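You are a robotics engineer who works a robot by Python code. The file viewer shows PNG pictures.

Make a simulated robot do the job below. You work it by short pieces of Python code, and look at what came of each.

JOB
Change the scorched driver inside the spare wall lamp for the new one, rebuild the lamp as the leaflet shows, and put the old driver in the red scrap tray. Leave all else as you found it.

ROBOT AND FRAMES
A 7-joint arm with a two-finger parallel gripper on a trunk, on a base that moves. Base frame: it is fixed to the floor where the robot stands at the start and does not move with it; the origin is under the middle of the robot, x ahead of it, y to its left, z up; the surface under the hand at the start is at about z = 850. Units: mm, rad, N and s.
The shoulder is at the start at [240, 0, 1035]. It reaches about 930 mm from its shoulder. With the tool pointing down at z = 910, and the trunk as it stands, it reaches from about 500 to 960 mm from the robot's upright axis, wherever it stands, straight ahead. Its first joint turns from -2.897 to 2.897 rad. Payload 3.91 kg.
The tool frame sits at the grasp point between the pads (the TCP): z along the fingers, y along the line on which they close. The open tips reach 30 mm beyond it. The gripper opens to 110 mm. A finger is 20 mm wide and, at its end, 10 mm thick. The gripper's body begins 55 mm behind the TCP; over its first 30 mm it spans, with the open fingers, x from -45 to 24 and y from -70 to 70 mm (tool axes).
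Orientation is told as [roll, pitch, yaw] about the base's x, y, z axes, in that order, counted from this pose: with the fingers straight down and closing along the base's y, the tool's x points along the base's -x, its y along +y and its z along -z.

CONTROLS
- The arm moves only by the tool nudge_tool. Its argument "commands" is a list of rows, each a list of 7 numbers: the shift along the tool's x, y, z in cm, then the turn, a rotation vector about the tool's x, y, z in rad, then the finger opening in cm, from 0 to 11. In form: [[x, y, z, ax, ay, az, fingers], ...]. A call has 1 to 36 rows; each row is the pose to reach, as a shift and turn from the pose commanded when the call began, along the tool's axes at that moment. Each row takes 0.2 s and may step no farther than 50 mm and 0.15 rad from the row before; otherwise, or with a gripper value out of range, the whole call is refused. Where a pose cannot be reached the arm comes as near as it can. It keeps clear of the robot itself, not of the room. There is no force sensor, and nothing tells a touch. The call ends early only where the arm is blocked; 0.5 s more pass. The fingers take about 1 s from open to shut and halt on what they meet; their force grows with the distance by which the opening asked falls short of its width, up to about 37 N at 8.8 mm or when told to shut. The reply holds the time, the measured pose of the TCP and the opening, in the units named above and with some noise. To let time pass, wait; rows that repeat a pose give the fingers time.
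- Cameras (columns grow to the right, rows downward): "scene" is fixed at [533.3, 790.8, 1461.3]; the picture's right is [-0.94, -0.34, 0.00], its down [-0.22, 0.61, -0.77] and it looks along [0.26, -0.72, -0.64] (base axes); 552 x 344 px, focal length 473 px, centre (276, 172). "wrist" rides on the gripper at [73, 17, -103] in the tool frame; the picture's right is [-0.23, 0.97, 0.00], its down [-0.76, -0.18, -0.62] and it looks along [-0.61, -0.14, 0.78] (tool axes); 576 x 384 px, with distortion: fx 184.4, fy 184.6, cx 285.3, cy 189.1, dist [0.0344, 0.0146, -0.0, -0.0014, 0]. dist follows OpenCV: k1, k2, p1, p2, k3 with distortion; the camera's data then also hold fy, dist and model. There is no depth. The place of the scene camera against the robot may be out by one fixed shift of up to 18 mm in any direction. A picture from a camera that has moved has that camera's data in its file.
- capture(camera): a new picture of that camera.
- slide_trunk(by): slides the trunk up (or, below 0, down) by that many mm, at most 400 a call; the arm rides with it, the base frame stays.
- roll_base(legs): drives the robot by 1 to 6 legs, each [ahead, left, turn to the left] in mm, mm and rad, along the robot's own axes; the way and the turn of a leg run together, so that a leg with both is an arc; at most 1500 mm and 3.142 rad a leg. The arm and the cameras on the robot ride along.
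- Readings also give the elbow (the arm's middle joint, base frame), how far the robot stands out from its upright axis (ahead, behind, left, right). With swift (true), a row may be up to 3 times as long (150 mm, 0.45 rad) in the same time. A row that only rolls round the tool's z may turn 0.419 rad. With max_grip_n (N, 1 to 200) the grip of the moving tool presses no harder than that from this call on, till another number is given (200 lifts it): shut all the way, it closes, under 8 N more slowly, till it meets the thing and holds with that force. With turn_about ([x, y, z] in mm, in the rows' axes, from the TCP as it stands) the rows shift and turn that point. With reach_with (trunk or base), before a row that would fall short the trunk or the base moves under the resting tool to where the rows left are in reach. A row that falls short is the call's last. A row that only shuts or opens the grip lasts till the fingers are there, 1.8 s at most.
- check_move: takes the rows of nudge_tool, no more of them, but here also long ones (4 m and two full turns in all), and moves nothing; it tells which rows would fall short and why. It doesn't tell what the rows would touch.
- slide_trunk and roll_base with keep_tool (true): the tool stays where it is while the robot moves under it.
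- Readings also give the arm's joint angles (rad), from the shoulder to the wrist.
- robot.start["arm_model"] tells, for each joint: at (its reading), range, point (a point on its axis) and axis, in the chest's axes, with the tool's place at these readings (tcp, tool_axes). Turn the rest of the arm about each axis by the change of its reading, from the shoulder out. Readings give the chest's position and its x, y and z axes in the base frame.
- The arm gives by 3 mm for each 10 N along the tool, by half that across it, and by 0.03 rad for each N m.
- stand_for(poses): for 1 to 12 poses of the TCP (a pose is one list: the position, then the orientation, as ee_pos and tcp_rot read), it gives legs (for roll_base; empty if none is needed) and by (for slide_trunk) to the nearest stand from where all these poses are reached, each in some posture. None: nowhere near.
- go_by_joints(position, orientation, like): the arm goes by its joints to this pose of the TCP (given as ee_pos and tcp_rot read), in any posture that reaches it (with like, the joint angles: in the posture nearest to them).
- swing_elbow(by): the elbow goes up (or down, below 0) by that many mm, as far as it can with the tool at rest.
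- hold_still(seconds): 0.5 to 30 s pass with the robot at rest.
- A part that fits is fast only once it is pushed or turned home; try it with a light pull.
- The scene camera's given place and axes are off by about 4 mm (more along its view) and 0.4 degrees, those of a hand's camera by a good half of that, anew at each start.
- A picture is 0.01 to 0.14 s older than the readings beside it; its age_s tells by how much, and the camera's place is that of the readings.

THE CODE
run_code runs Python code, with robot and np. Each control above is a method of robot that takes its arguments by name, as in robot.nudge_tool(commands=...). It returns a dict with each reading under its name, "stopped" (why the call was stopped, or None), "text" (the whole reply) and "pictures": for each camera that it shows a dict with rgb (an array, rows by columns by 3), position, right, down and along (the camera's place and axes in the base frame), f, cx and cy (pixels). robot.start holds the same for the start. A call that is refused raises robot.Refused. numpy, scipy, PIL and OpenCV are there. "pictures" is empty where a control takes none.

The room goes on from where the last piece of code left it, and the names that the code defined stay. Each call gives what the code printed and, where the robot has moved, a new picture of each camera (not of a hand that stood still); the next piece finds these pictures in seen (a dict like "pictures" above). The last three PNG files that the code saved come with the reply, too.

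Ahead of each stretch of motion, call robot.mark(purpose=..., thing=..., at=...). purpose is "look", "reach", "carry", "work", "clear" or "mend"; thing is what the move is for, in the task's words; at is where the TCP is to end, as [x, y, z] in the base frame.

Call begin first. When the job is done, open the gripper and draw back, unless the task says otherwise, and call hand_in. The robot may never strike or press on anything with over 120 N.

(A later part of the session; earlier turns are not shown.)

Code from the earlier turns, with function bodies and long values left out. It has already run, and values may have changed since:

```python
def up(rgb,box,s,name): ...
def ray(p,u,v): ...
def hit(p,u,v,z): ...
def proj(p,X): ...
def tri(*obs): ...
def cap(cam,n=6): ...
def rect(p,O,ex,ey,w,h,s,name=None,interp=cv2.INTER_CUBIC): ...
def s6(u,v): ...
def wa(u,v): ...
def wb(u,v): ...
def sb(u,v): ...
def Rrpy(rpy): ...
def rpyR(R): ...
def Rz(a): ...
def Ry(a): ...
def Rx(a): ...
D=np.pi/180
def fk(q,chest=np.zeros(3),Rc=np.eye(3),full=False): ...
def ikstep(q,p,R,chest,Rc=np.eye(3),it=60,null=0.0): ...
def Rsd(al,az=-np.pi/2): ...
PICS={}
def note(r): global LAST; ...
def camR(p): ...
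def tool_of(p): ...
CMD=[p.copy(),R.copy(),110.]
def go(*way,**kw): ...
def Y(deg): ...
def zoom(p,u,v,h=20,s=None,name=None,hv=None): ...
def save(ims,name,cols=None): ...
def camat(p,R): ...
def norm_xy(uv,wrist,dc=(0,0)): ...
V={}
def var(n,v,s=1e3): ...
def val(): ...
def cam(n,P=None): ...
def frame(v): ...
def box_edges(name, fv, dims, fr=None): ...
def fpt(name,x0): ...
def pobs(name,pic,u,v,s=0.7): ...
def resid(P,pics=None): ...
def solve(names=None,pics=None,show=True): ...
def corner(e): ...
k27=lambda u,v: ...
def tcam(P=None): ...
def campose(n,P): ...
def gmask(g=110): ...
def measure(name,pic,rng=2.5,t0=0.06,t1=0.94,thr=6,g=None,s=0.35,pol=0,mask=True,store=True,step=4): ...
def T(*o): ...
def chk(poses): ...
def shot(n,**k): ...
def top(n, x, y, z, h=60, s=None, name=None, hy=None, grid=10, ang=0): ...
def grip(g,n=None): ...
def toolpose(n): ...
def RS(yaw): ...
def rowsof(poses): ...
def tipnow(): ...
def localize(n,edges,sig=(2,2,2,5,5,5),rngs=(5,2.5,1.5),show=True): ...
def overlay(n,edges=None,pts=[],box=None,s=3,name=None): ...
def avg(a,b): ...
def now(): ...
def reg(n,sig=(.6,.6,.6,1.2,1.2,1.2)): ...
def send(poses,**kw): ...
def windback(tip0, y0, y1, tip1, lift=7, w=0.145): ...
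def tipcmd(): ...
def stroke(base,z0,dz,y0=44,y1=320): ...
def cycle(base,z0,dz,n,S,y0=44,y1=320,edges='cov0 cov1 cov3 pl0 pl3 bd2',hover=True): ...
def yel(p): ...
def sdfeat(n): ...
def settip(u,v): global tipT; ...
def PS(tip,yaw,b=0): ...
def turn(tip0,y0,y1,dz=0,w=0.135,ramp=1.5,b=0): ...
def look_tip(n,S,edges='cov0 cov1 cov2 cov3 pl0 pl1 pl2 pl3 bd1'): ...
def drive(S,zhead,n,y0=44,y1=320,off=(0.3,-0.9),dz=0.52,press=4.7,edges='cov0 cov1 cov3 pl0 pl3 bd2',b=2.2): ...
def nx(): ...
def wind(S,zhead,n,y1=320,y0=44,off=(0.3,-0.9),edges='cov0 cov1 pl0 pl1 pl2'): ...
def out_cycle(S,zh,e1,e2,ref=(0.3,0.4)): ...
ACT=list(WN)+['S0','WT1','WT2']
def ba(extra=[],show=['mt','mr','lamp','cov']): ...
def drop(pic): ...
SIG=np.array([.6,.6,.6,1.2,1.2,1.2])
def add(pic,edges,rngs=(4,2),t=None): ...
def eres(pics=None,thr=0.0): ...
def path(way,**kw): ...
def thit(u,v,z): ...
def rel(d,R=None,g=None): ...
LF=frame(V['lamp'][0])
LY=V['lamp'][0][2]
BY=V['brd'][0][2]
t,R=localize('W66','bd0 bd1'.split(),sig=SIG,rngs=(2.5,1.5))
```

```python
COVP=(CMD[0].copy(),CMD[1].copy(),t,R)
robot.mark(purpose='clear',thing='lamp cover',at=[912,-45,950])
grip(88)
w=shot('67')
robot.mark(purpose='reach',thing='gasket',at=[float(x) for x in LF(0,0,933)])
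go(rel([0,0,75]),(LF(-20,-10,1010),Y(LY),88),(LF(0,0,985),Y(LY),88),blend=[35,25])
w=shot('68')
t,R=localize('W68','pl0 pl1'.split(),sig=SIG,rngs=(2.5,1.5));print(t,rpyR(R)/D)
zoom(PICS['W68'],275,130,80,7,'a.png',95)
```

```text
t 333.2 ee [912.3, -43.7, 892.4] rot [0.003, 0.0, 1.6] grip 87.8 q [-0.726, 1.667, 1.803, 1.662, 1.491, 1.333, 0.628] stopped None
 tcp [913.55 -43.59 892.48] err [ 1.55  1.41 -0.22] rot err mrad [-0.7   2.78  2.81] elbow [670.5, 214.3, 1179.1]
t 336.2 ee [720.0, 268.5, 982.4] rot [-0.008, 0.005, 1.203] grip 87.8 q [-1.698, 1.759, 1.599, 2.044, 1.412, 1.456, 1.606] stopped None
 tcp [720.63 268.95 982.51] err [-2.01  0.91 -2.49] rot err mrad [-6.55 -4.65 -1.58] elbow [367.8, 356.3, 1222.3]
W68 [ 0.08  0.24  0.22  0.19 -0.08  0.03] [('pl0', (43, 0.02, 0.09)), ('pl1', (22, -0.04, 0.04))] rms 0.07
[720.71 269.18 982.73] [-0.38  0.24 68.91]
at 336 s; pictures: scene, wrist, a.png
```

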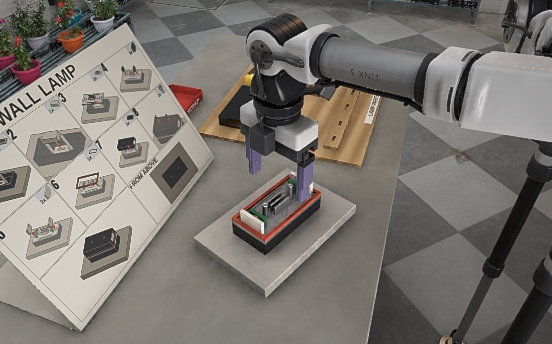

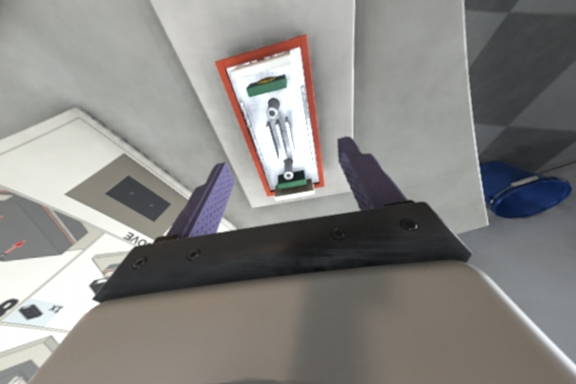

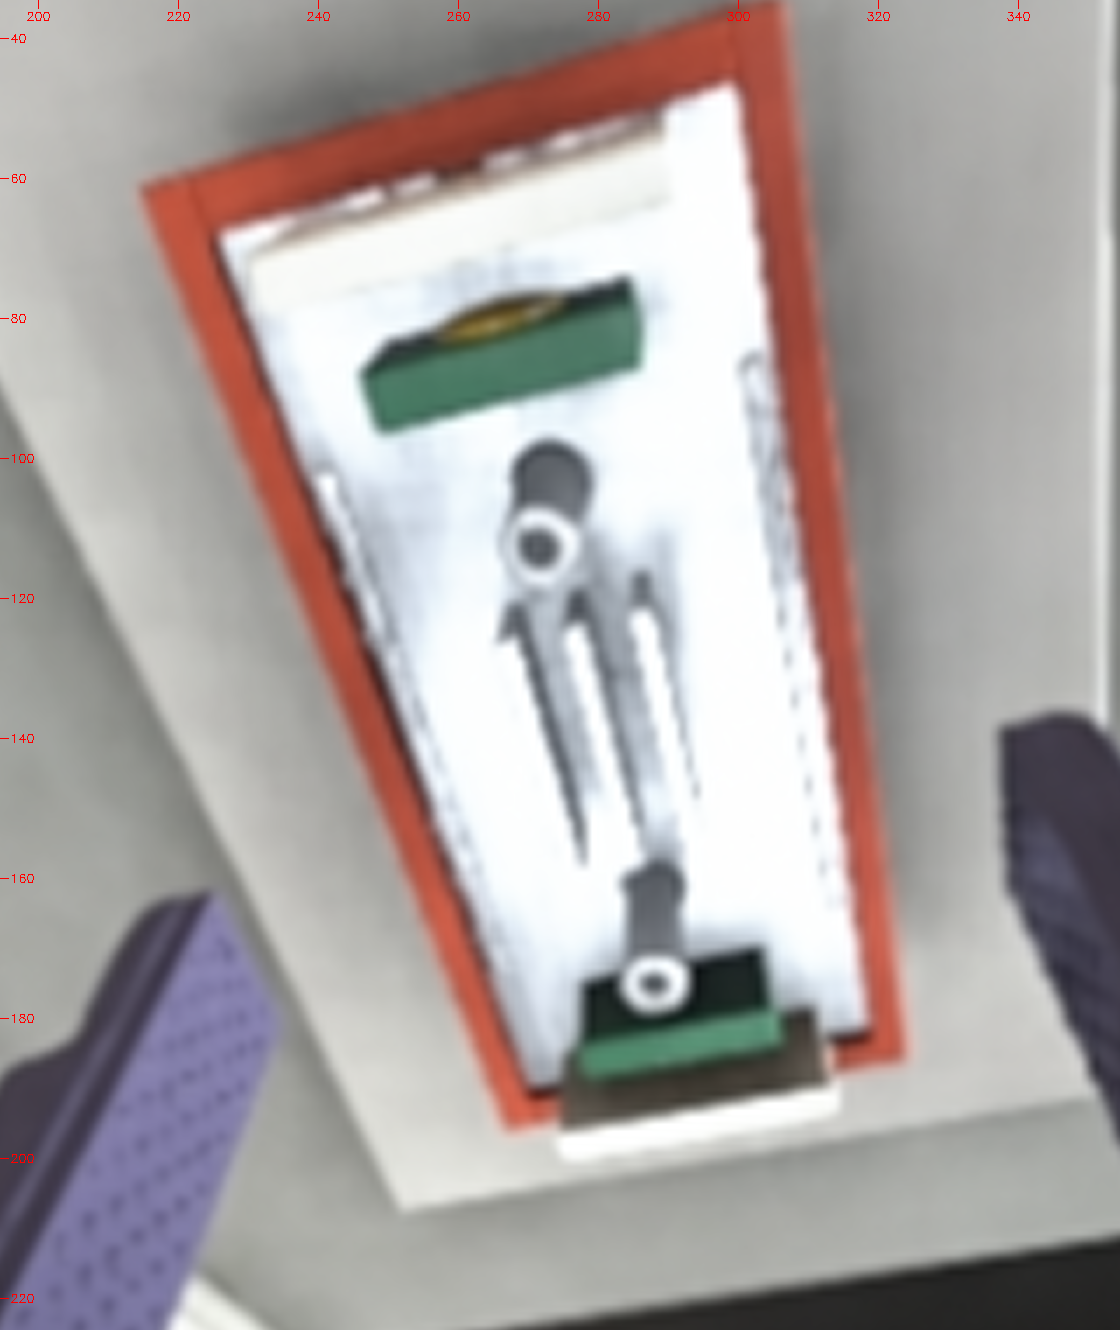

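```python
def Linv(X):
    v=V['lamp'][0];a=v[2]*D;d=np.array(X)[:2]-v[:2];return np.array([d[0]*np.cos(a)+d[1]*np.sin(a),-d[0]*np.sin(a)+d[1]*np.cos(a),X[2]])
w7=lambda u,v:('W68',195+u/7-.5,35+v/7-.5)
s8=lambda u,v:('S65',228+(u-800)/8-.5,160+v/8-.5)
for nm,a,b in [('gas -u,-v',w7(139,187),None),('gas -u +v',w7(782,0),s8(1549,259)),('gas +u -v',w7(508,1132),s8(832,460)),('gas +u +v',w7(908,1059),s8(1096,622)),
  ('postA',w7(540,548),s8(1299,200)),('postB',w7(655,983),s8(1097,358)),
  ('ledA in+v',w7(642,366),s8(1400,216)),('ledA in-v',w7(380,434),s8(1282,165)),('ledB out+v',w7(782,1046),s8(1096,478)),('ledB out-v',w7(584,1080),s8(968,403)),
  ('lensB out+v',w7(840,1112),s8(1068,508)),('lensB out-v',w7(561,1162),s8(896,403)),('lensA in+v',w7(670,200),s8(1466,188)),('lensA in-v',w7(262,316),s8(1302,102))]:
    if b: X,e=T(a,b);print(nm,Linv(X),e)
for z,f in((907,'a.png'),(925,'b.png')): top('W68',*LF(0,0,z),80,7,f,45,ang=LY)
zoom(PICS['S65'],276,208,48,15,'c.png',42)
```

```text
gas -u +v [-71.18  36.91 906.86] [0.06 0.06]
gas +u -v [ 71.08 -35.66 906.9 ] [0.11 0.11]
gas +u +v [ 69.48  35.58 908.71] [1.16 1.16]
postA [-31.2    0.72 929.29] [0.15 0.15]
postB [ 30.89   0.36 928.69] [0.28 0.28]
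ledA in+v [-45.57  16.14 924.23] [0.03 0.03]
ledA in-v [-44.92 -15.09 920.85] [0.22 0.22]
ledB out+v [ 50.87  17.01 921.97] [0.52 0.52]
ledB out-v [ 51.58 -15.82 921.24] [0.12 0.12]
lensB out+v [ 63.31  22.86 926.51] [0.9 0.9]
lensB out-v [ 64.14 -22.96 925.8 ] [0.32 0.32]
lensA in+v [-59.43  22.38 926.44] [0.2 0.2]
lensA in-v [-59.08 -21.8  925.86] [0.1 0.1]
at 336 s; pictures: a.png, b.png, c.png
```

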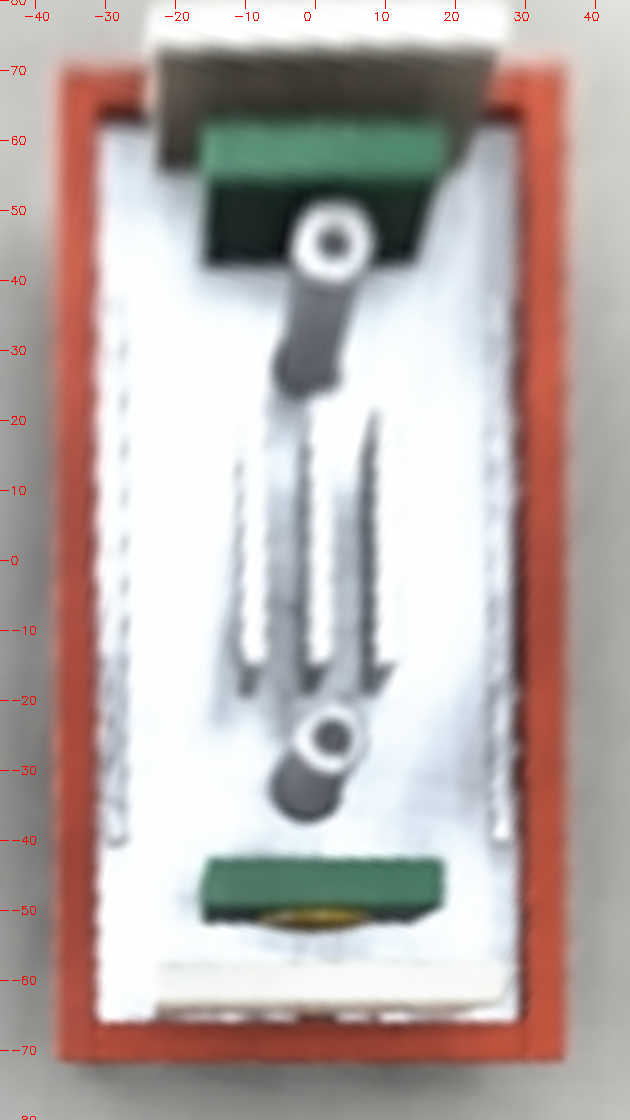

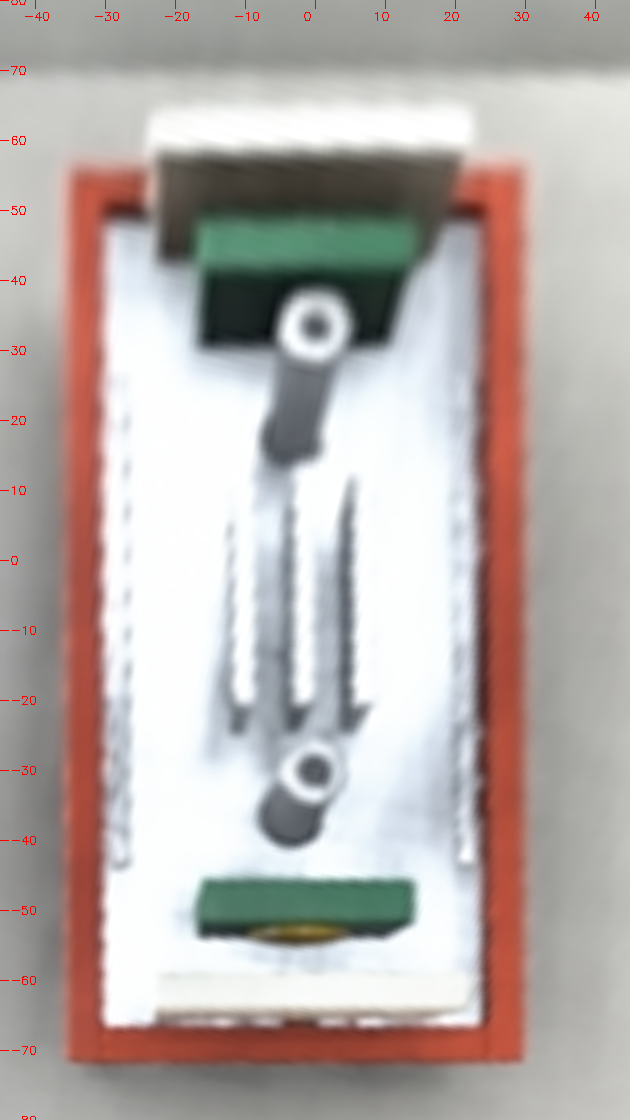

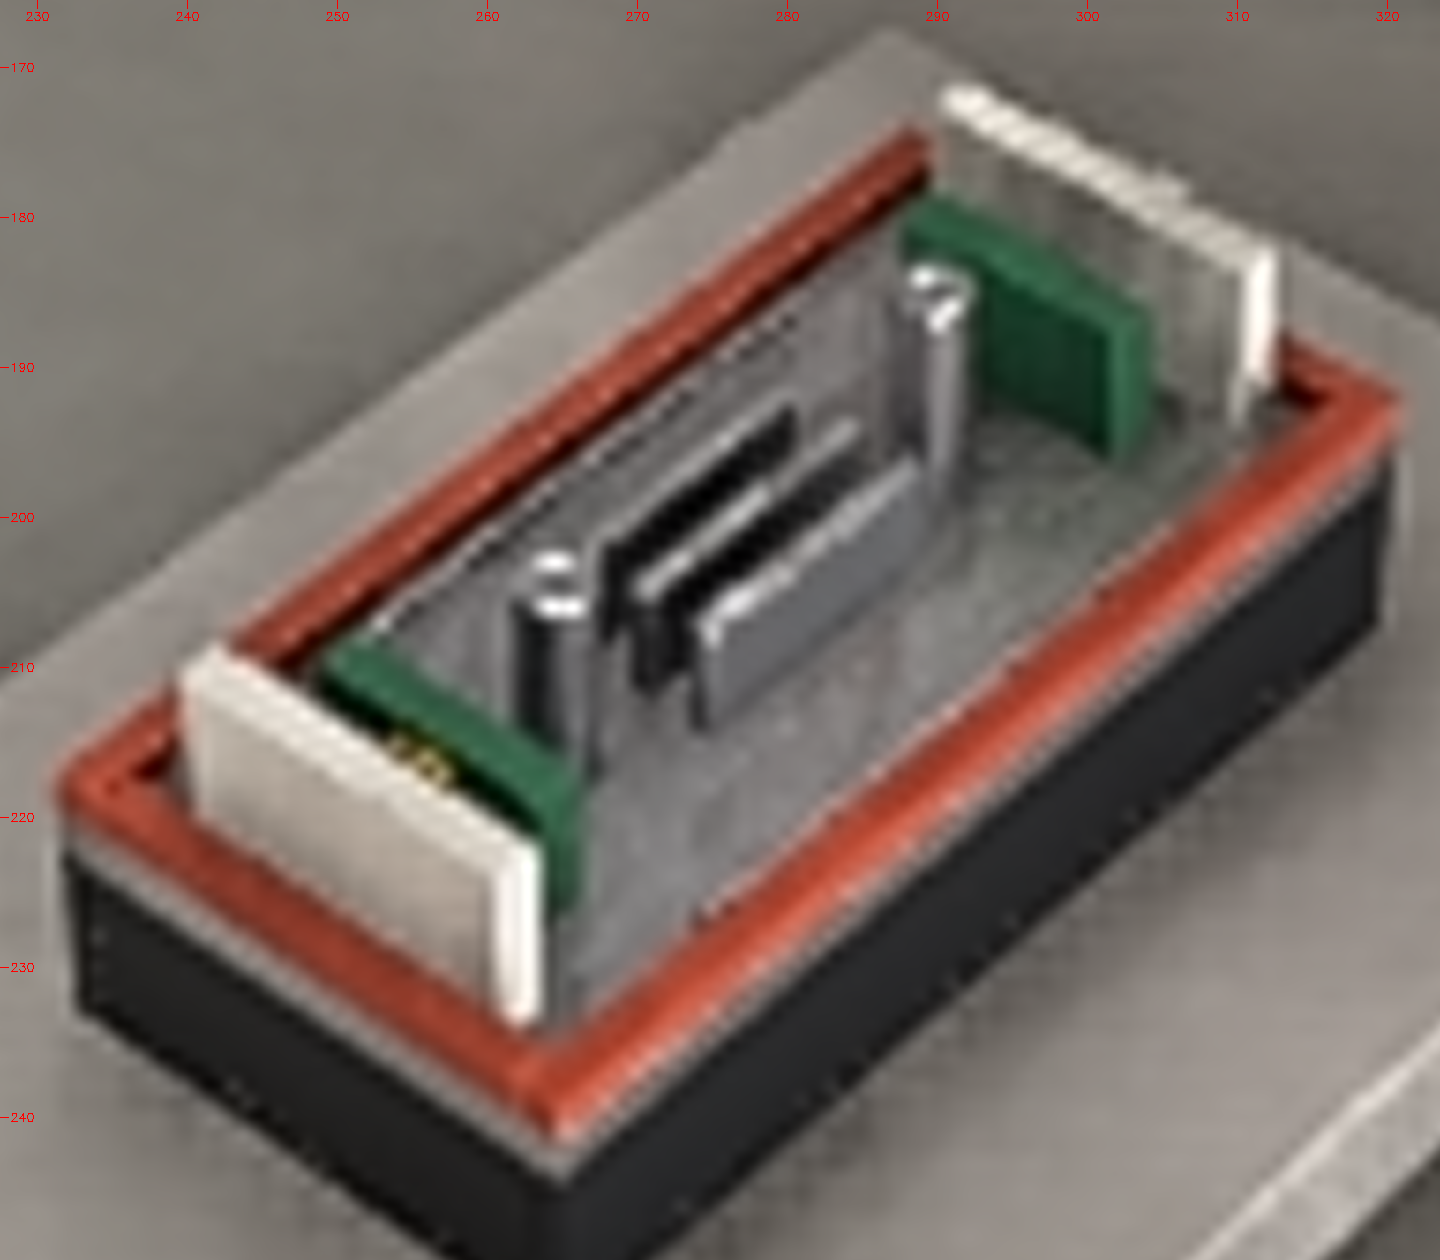

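```python
GAS=[71.2,36.3,907.0]
var('gas',GAS);var('gpose',V['lamp'][0])
box_edges('gs','gpose',lambda P:(-P['gas'][0],P['gas'][0],-P['gas'][1],P['gas'][1],P['gas'][2]))
tg=LF(0,0,933.2)
go((tg+[0.2,-0.8,15],Y(LY),88),(tg+[0.2,-0.8,0],Y(LY),88),v=18,blend=3)
w=shot('69')
t,R=localize('W69','pl0 pl1'.split(),sig=SIG,rngs=(2.5,1.5));print(Linv(t),rpyR(R)/D)
overlay('W69',['gs0','gs1','gs2','gs3','pl0','pl1','pl2'],[],(130,0,450,230),4.5,'a.png')
overlay('S69',[],[t+R@[x,y,30] for x in(-10,10) for y in(44,54)]+[LF(u,36.3,z) for u in(-30,30) for z in(907,901,895)],(270,185,330,240),16,'b.png')
```

```text
t 337.7 ee [720.8, 267.3, 932.9] rot [-0.008, 0.003, 1.203] grip 87.8 q [-1.682, 1.702, 1.698, 2.053, 1.511, 1.393, 1.585] stopped None
 tcp [721.23 267.85 932.79] err [-1.61  0.61 -0.41] rot err mrad [-5.31 -5.4  -1.01] elbow [375.6, 358.1, 1196.8]
W69 [-0.41  0.16 -0.27  0.13  0.16 -0.11] [('pl0', (48, 0.02, 0.09)), ('pl1', None)] rms 0.08
[ -0.68   1.69 932.52] [-0.39  0.17 68.93]
at 338 s; pictures: scene, wrist, a.png, b.png
```

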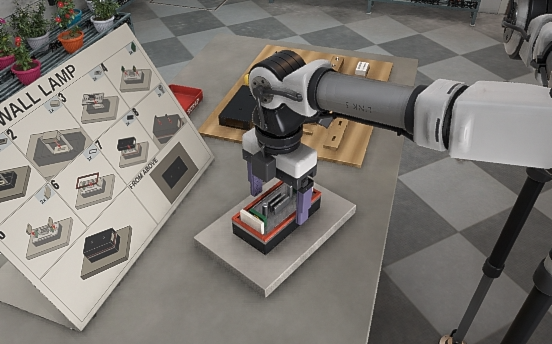

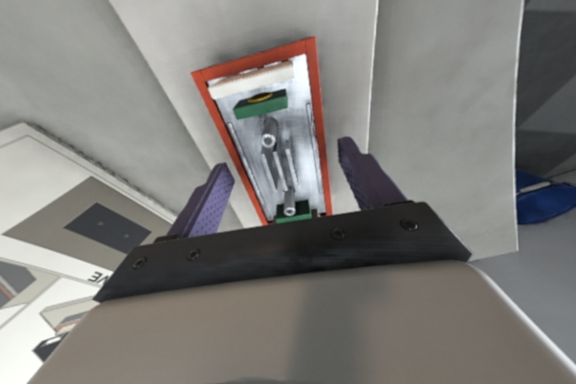

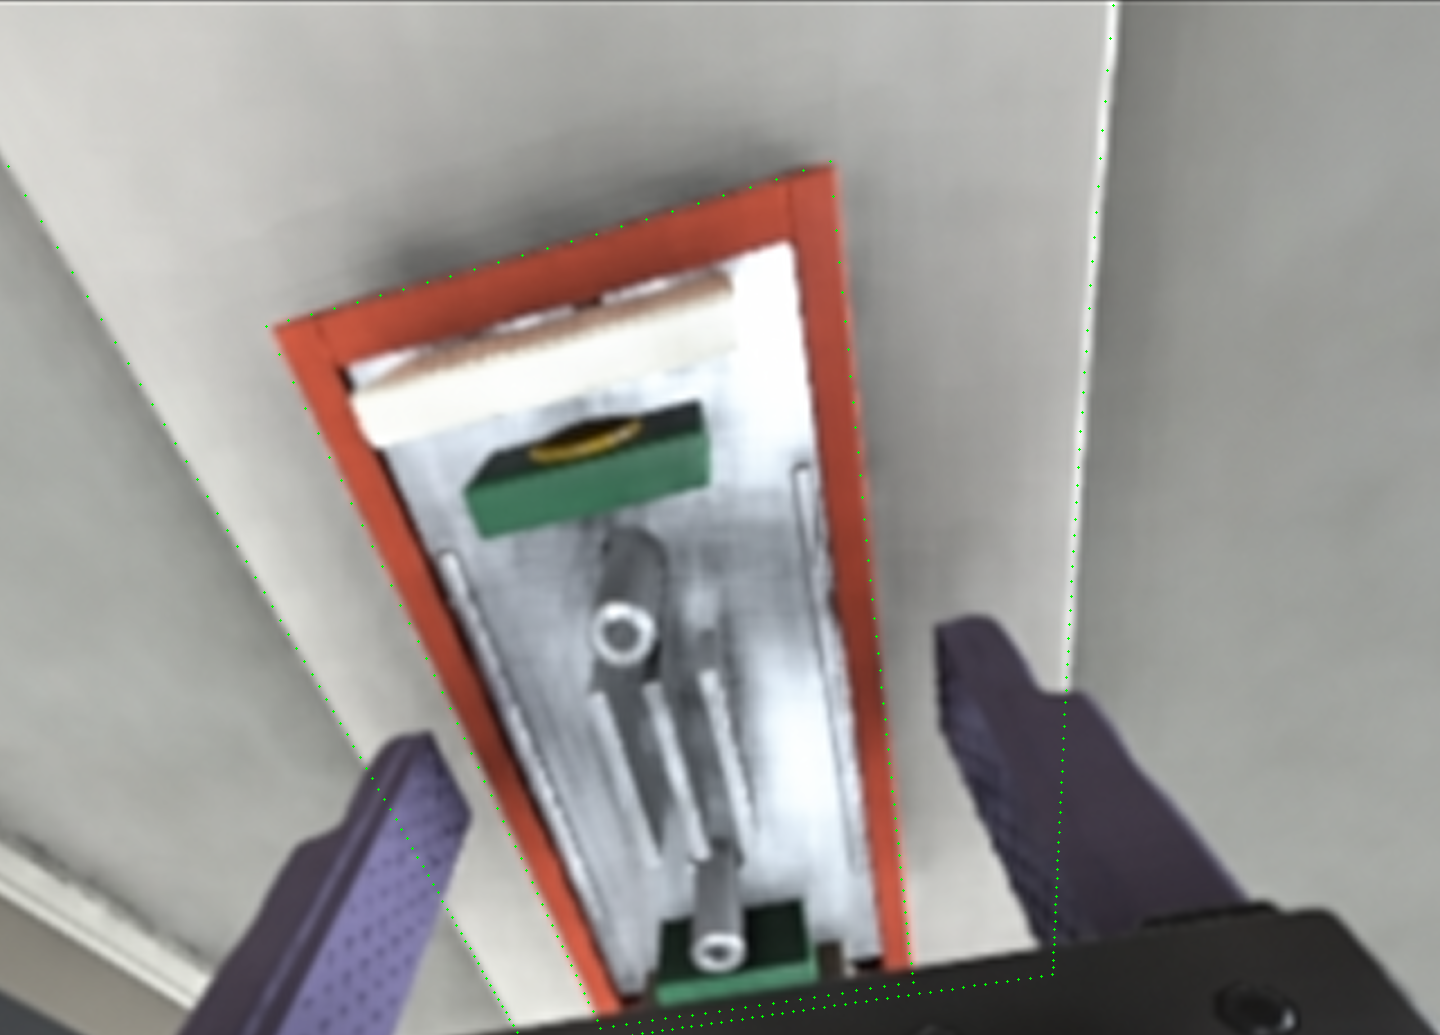

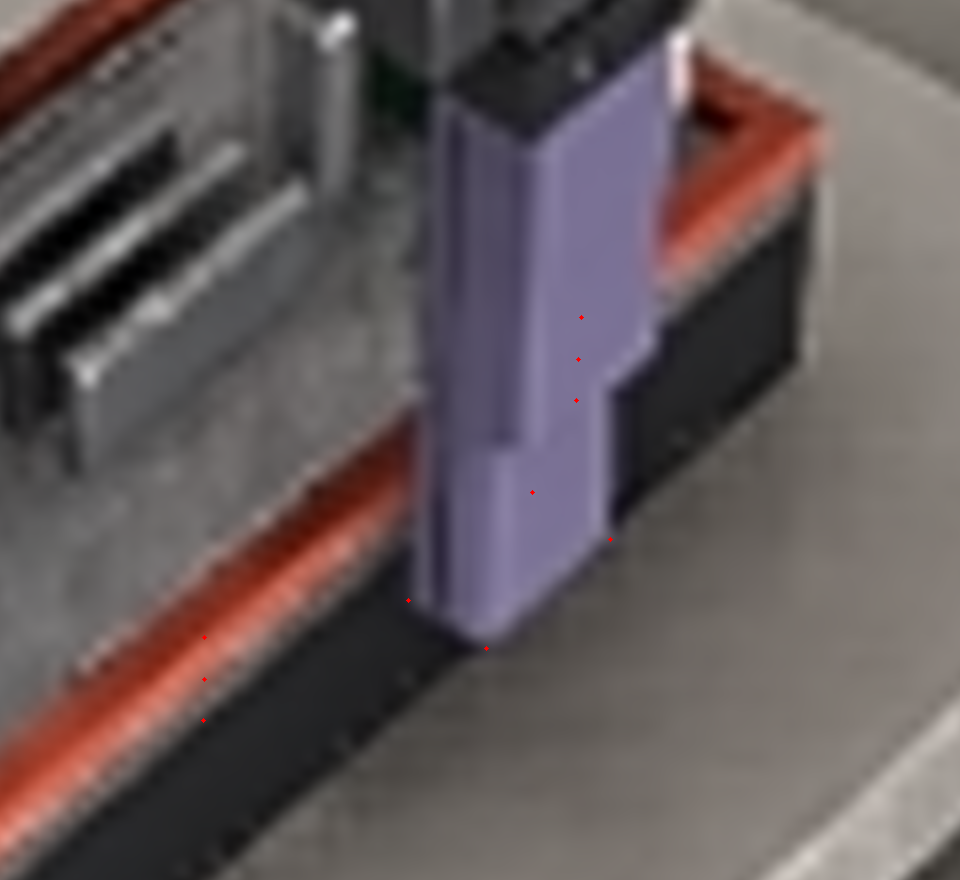

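```python
fpt('pA',LF(-31,0.3,929));fpt('pB',LF(31,0.3,929))
pobs('pA',*w7(540,547),.3);pobs('pB',*w7(655,983),.3);pobs('pA','W69',130+623/4.5-.5,633.5/4.5-.5,.3);pobs('pB','W69',130+718/4.5-.5,951/4.5-.5,.3)
PICS['S0b']=PICS['S65'];ACT.append('S0b');pobs('pA','S0b',290.1,185.3,.4);pobs('pB','S0b',264.8,204.4,.4)
add('W68','pl0 pl1 gs0 gs2 gs3',(2,));add('W69','pl0 gs0 gs2 gs3',(2,));print(measure('gs1','W68',rng=2,t0=0.02,t1=0.14,step=1),measure('gs0','S0b',rng=1.5))
add('W60','cov0 cov2 cov1 pl0',(1.5,))
ba(show=['mt','mr','lamp','cov','gas','gpose','p_pA','p_pB','p_sA','p_sB','dW68','dW69']);print(eres(thr=0.35))
LF=frame(V['lamp'][0]);print(Linv(V['p_pA'][0]),Linv(V['p_pB'][0]),Linv(np.r_[V['gpose'][0][:2],0]),Linv(toolpose('W69')[0]))
EU=LF(1,0,0)-LF(0,0,0);EV=LF(0,1,0)-LF(0,0,0)
```

```text
W68 [('pl0', (43, 0.02, 0.08)), ('pl1', (22, -0.04, 0.04)), ('gs0', (32, -0.6, 0.08)), ('gs2', (34, 0.19, 0.15)), ('gs3', (22, 1.05, 0.15))]
W69 [('pl0', (48, 0.04, 0.09)), ('gs0', (29, -0.7, 0.11)), ('gs2', (39, 0.06, 0.11)), ('gs3', (29, -0.07, 0.52))]
(7, -0.43, 0.09) (16, -0.23, 0.09)
W60 [('cov0', (34, -0.13, 0.06)), ('cov2', (36, -0.06, 0.16)), ('cov1', (14, -0.03, 0.05)), ('pl0', (51, 0.09, 0.1))]
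mt [0.36 2.36 0.86] +- [0.29 0.16 0.4 ]
mr [ 0.5  -1.29 -3.33] +- [0.69 0.94 0.89]
lamp [722.65 268.02  68.99] +- [0.23 0.23 0.07]
cov [ 71.32  36.22 931.26] +- [0.19 0.1  0.5 ]
p_sA [711.15 239.3  935.06] +- [0.29 0.28 0.7 ]
p_sB [733.52 297.56 934.59] +- [0.35 0.41 0.73]
dW68 [ 0.19  0.35  0.05  0.07 -0.16 -0.1 ] +- [0.31 0.35 0.4  1.12 1.14 1.09]
gas [ 70.98  35.98 907.4 ] +- [0.56 0.33 1.28]
gpose [722.03 267.55  68.99] +- [0.48 0.5  0.12]
dW69 [-0.58 -0.19 -0.16  0.21  0.18 -0.03] +- [0.31 0.34 0.38 1.15 1.15 1.09]
p_pA [710.84 239.46 928.07] +- [0.37 0.38 0.93]
p_pB [733.26 297.03 928.33] +- [0.41 0.51 0.77]
rms 0.22946906828953537
[('cov2', 'W0', 0.01, 0.39), ('pl0', 'W14', 0.03, 0.38), ('gs3', 'W69', 0.04, 0.48)]
[-30.9    0.78 928.07] [ 30.88   0.49 928.33] [-0.67  0.41  0.  ] [ -1.05   1.74 932.63]
at 338 s; pictures: none, as the robot has not moved
```

```python
c=CMD[0]+0.3*EU-0.8*EV+[0,0,0.3]
send([(c,CMD[1],80),(c,CMD[1],80)])
grip(0,12)
def loc(n,edges,rngs=(2.5,1.5),show=False):
    t,R=localize('W'+n,edges.split(),sig=SIG,rngs=rngs,show=show);print(' loc',n,t,'lamp',Linv(t),'rpy',rpyR(R)/D,'d',V['dW'+n][0][:3]);return t,R
w=shot('70')
t,R=loc('70','pl0');GASG=(CMD[0].copy(),CMD[1].copy(),t,R)
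robot.mark(purpose='carry',thing='gasket to the rails',at=[789,-187,898])
go(rel([0,0,10]),v=4)
w=shot('71')
save([zoom(PICS[n],280,205,55,7) for n in('S70','S71')],'a.png')
save([zoom(PICS[n],265,130,80,4,hv=100) for n in('W69','W70','W71')],'b.png')
```

```text
t 339.4 ee [723.0, 268.0, 933.8] rot [-0.008, 0.003, 1.203] grip 79.6 q [-1.679, 1.702, 1.696, 2.049, 1.51, 1.395, 1.583] stopped None
 tcp [722.98 267.73 933.54] err [-0.71  0.49  0.04] rot err mrad [-4.52 -5.33 -1.17] elbow [374.4, 360.4, 1199.4]
t 340.4 ee [723.0, 268.0, 933.9] rot [-0.008, 0.003, 1.203] grip 72.3 q [-1.679, 1.702, 1.696, 2.047, 1.51, 1.395, 1.583] stopped None
 tcp [722.97 267.68 933.64] err [-0.72  0.45  0.14] rot err mrad [-4.45 -5.19 -1.18] elbow [374.4, 360.4, 1199.4]
 loc 70 [722.66 267.8  933.44] lamp [ -0.2   -0.09 933.44] rpy [-0.36  0.13 68.93] d [-0.31  0.12 -0.2 ]
t 341.8 ee [723.7, 268.3, 943.6] rot [-0.004, 0.0, 1.204] grip 72.3 q [-1.679, 1.716, 1.676, 2.046, 1.489, 1.407, 1.587] stopped None
 tcp [723.9  268.21 943.55] err [0.21 0.98 0.05] rot err mrad [-2.42 -4.23  0.18] elbow [376.9, 356.4, 1202.0]
at 342 s; pictures: scene, wrist, a.png, b.png
```

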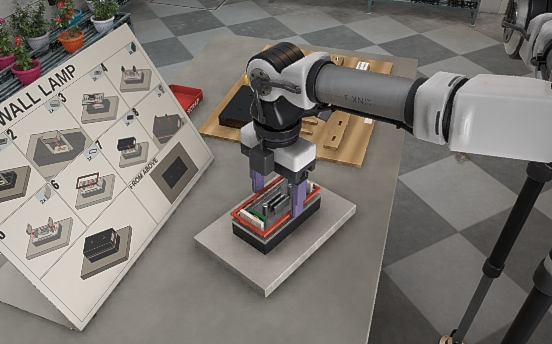

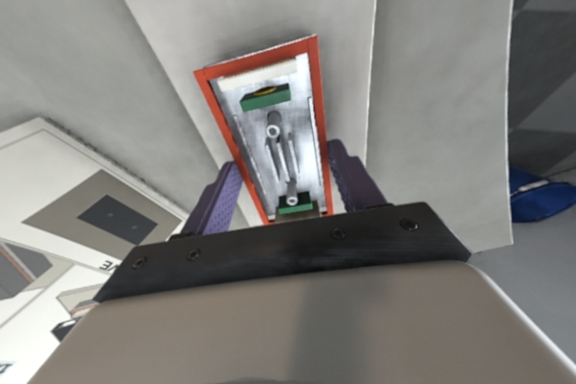

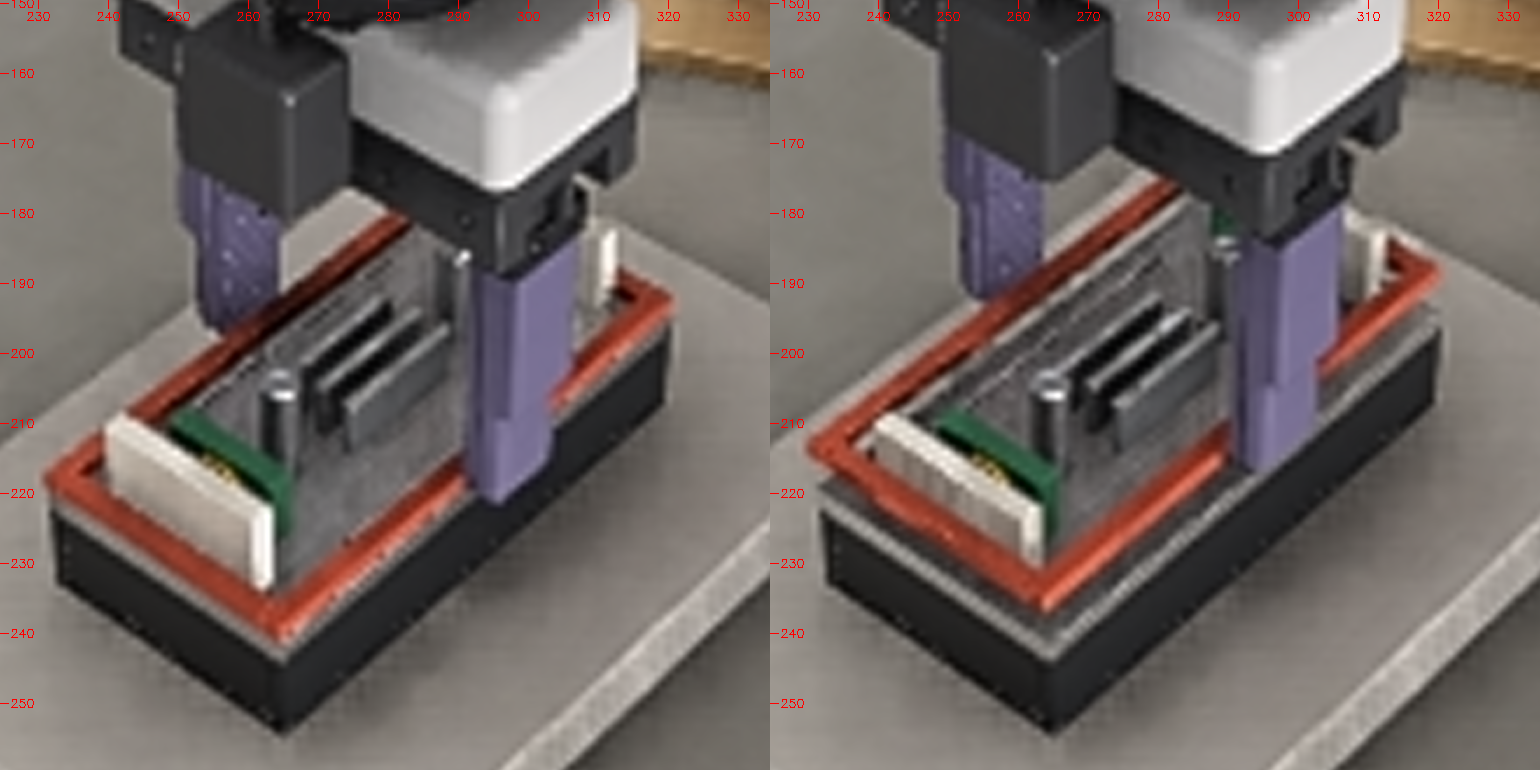

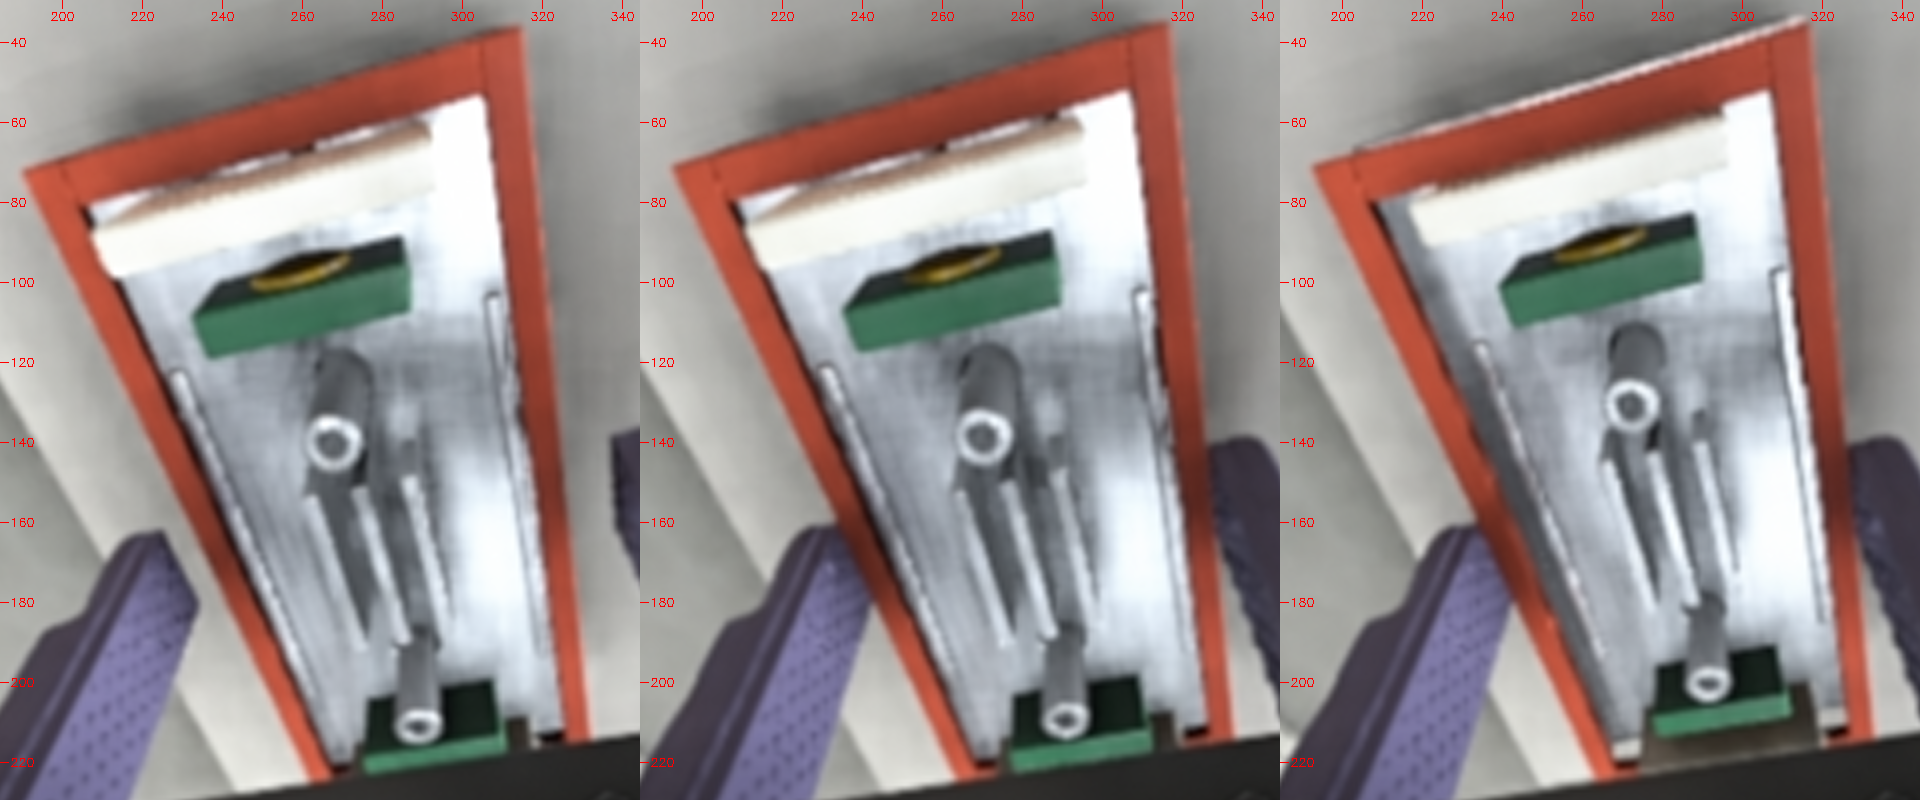

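```python
go(rel(-0.4*EU+[0,0,30]),v=6)
w=shot('72')
save([zoom(PICS['S72'],278,195,55,14,hv=45)],'a.png')
zoom(PICS['W72'],270,130,80,6,'b.png',100)
```

```text
t 343.6 ee [723.7, 268.5, 972.8] rot [-0.004, 0.0, 1.204] grip 72.3 q [-1.689, 1.752, 1.618, 2.044, 1.429, 1.442, 1.597] stopped None
 tcp [723.48 268.32 973.4 ] err [-0.07  1.46 -0.1 ] rot err mrad [-2.77 -3.75 -1.04] elbow [374.1, 355.1, 1217.8]
at 344 s; pictures: scene, wrist, a.png, b.png
```

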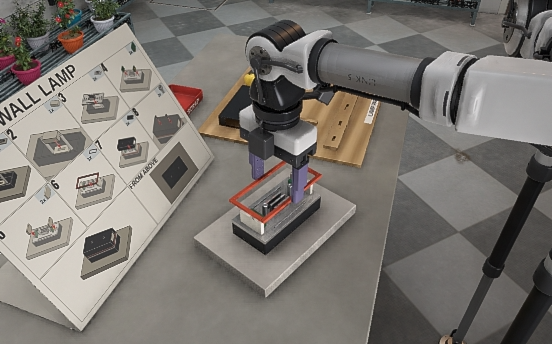

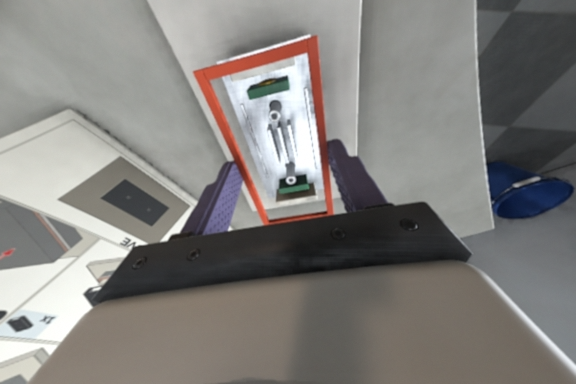

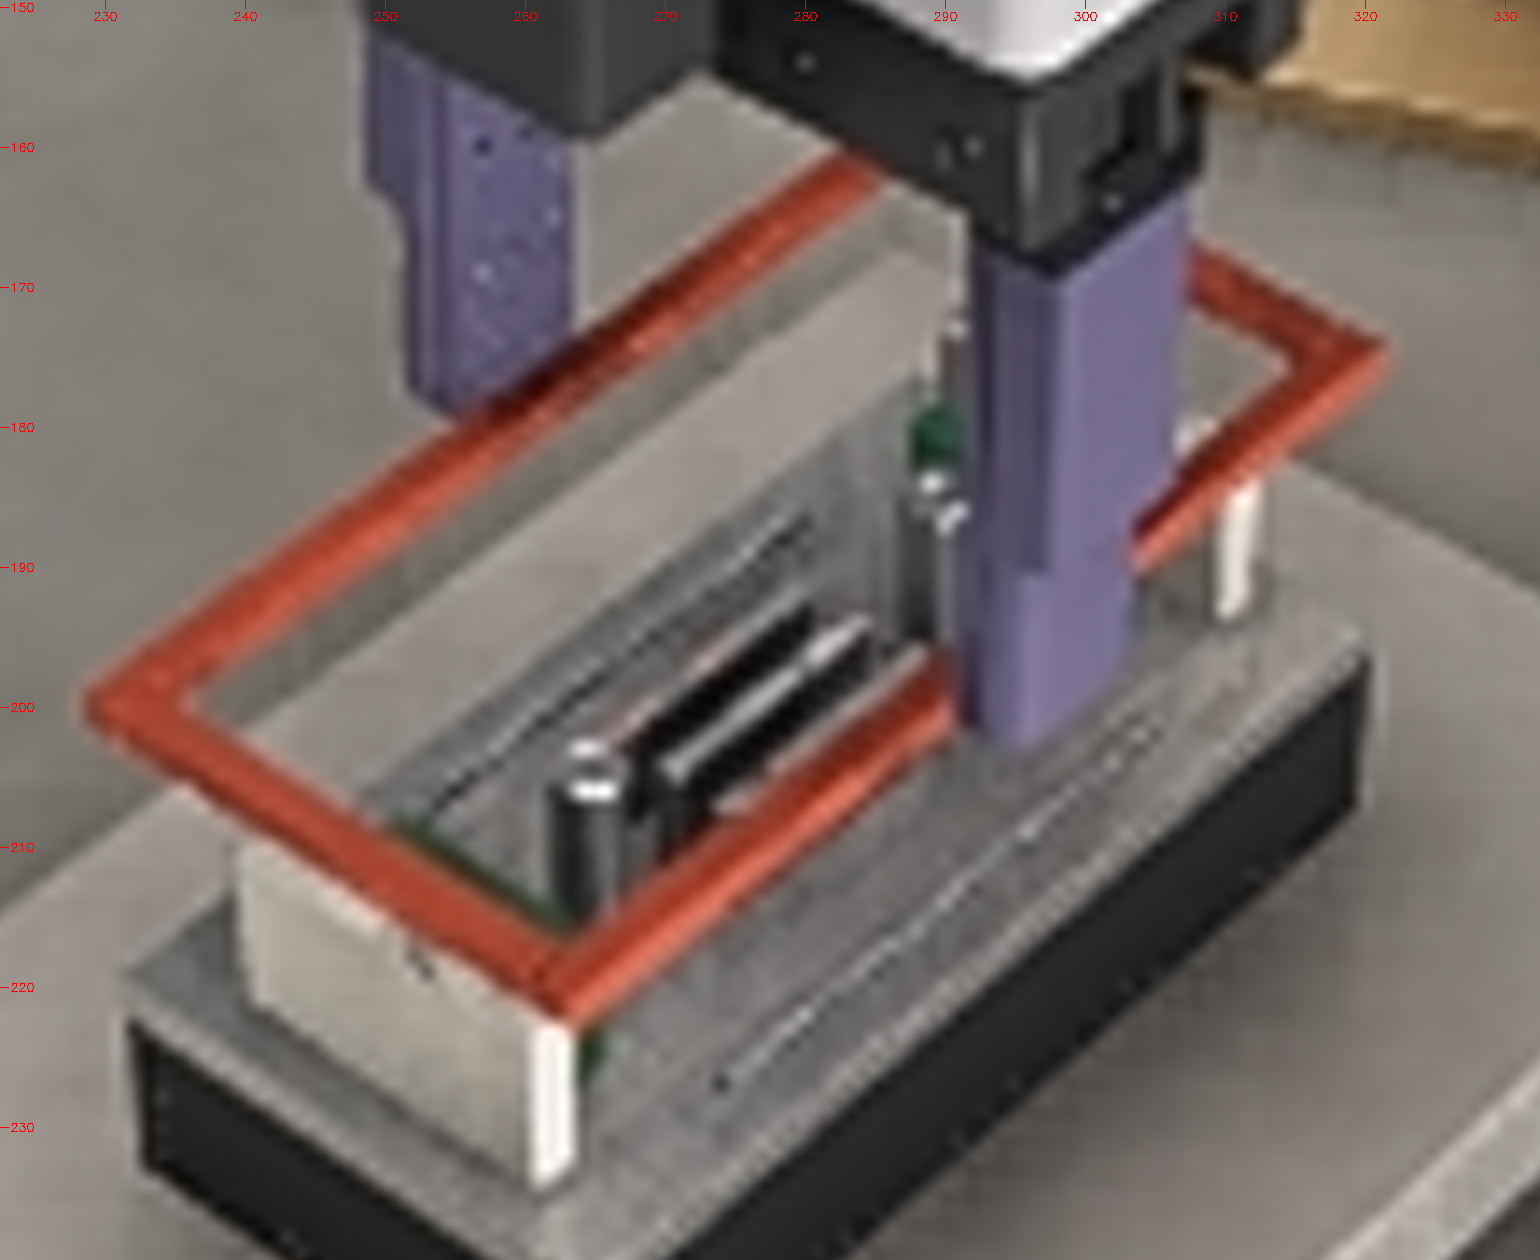

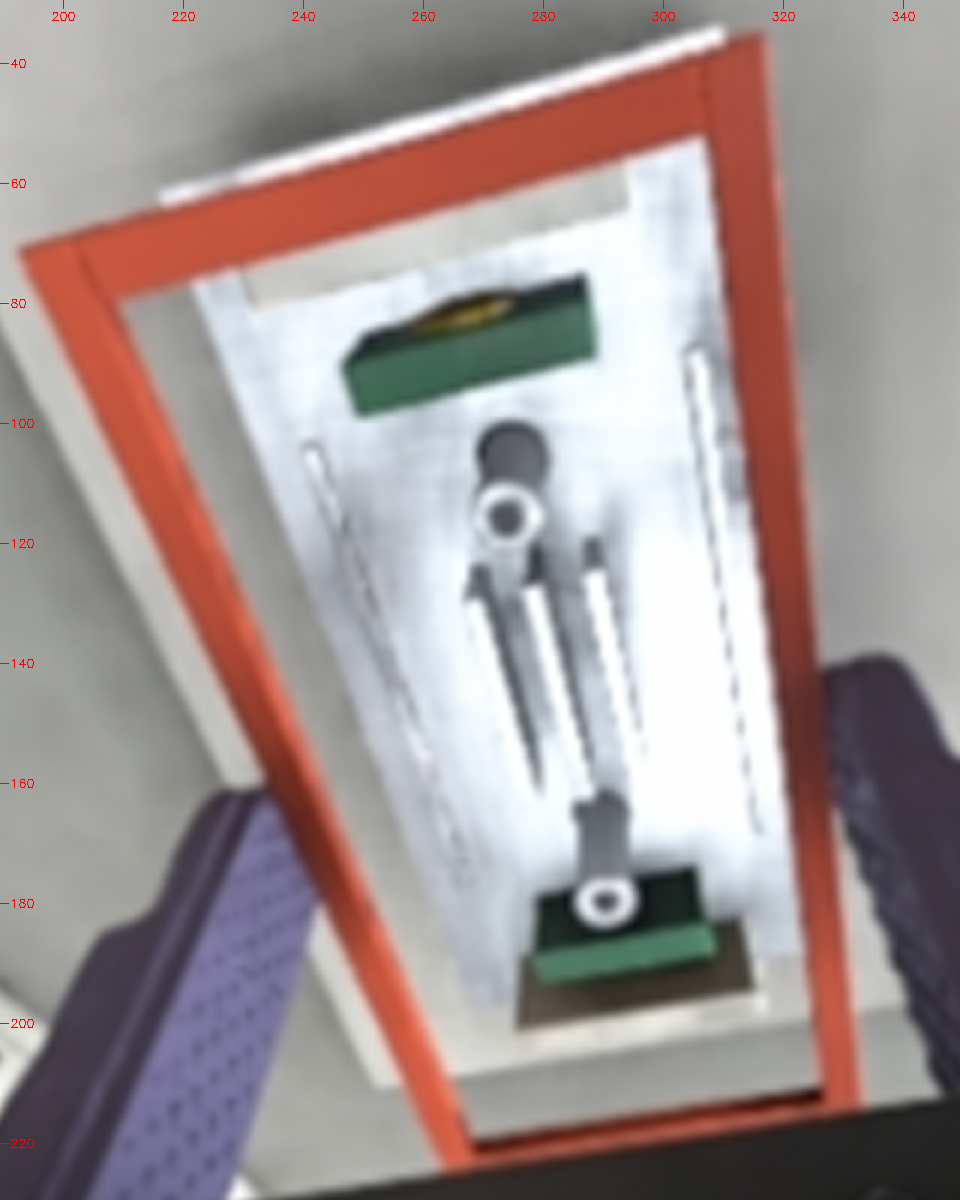

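```python
go(rel([0,0,25]),([786,-165,965],Y(BY),0),([789.2,-187.5,915],Y(BY),0),([789.2,-187.5,897.2],Y(BY),0),blend=[20,35,8])
w=shot('73')
t,R=loc('73','bd0 bd2')
save([zoom(PICS['W73'],270,130,80,4,hv=100),zoom(PICS['S73'],315,85,40,10)],'b.png')
```

```text
t 346.9 ee [788.1, -185.7, 899.2] rot [0.001, 0.0, 1.592] grip 72.4 q [-0.532, 1.735, 1.817, 1.988, 1.515, 1.281, 0.12] stopped None
 tcp [ 788.59 -185.47  898.41] err [-0.61  2.03  1.21] rot err mrad [-0.31  1.56 -2.73] elbow [704.7, 152.0, 1203.6]
 loc 73 [ 788.41 -185.48  898.24] lamp [-399.77 -223.99  898.24] rpy [ 0.1   0.02 91.32] d [-0.18 -0.   -0.17]
at 347 s; pictures: scene, wrist, b.png
```

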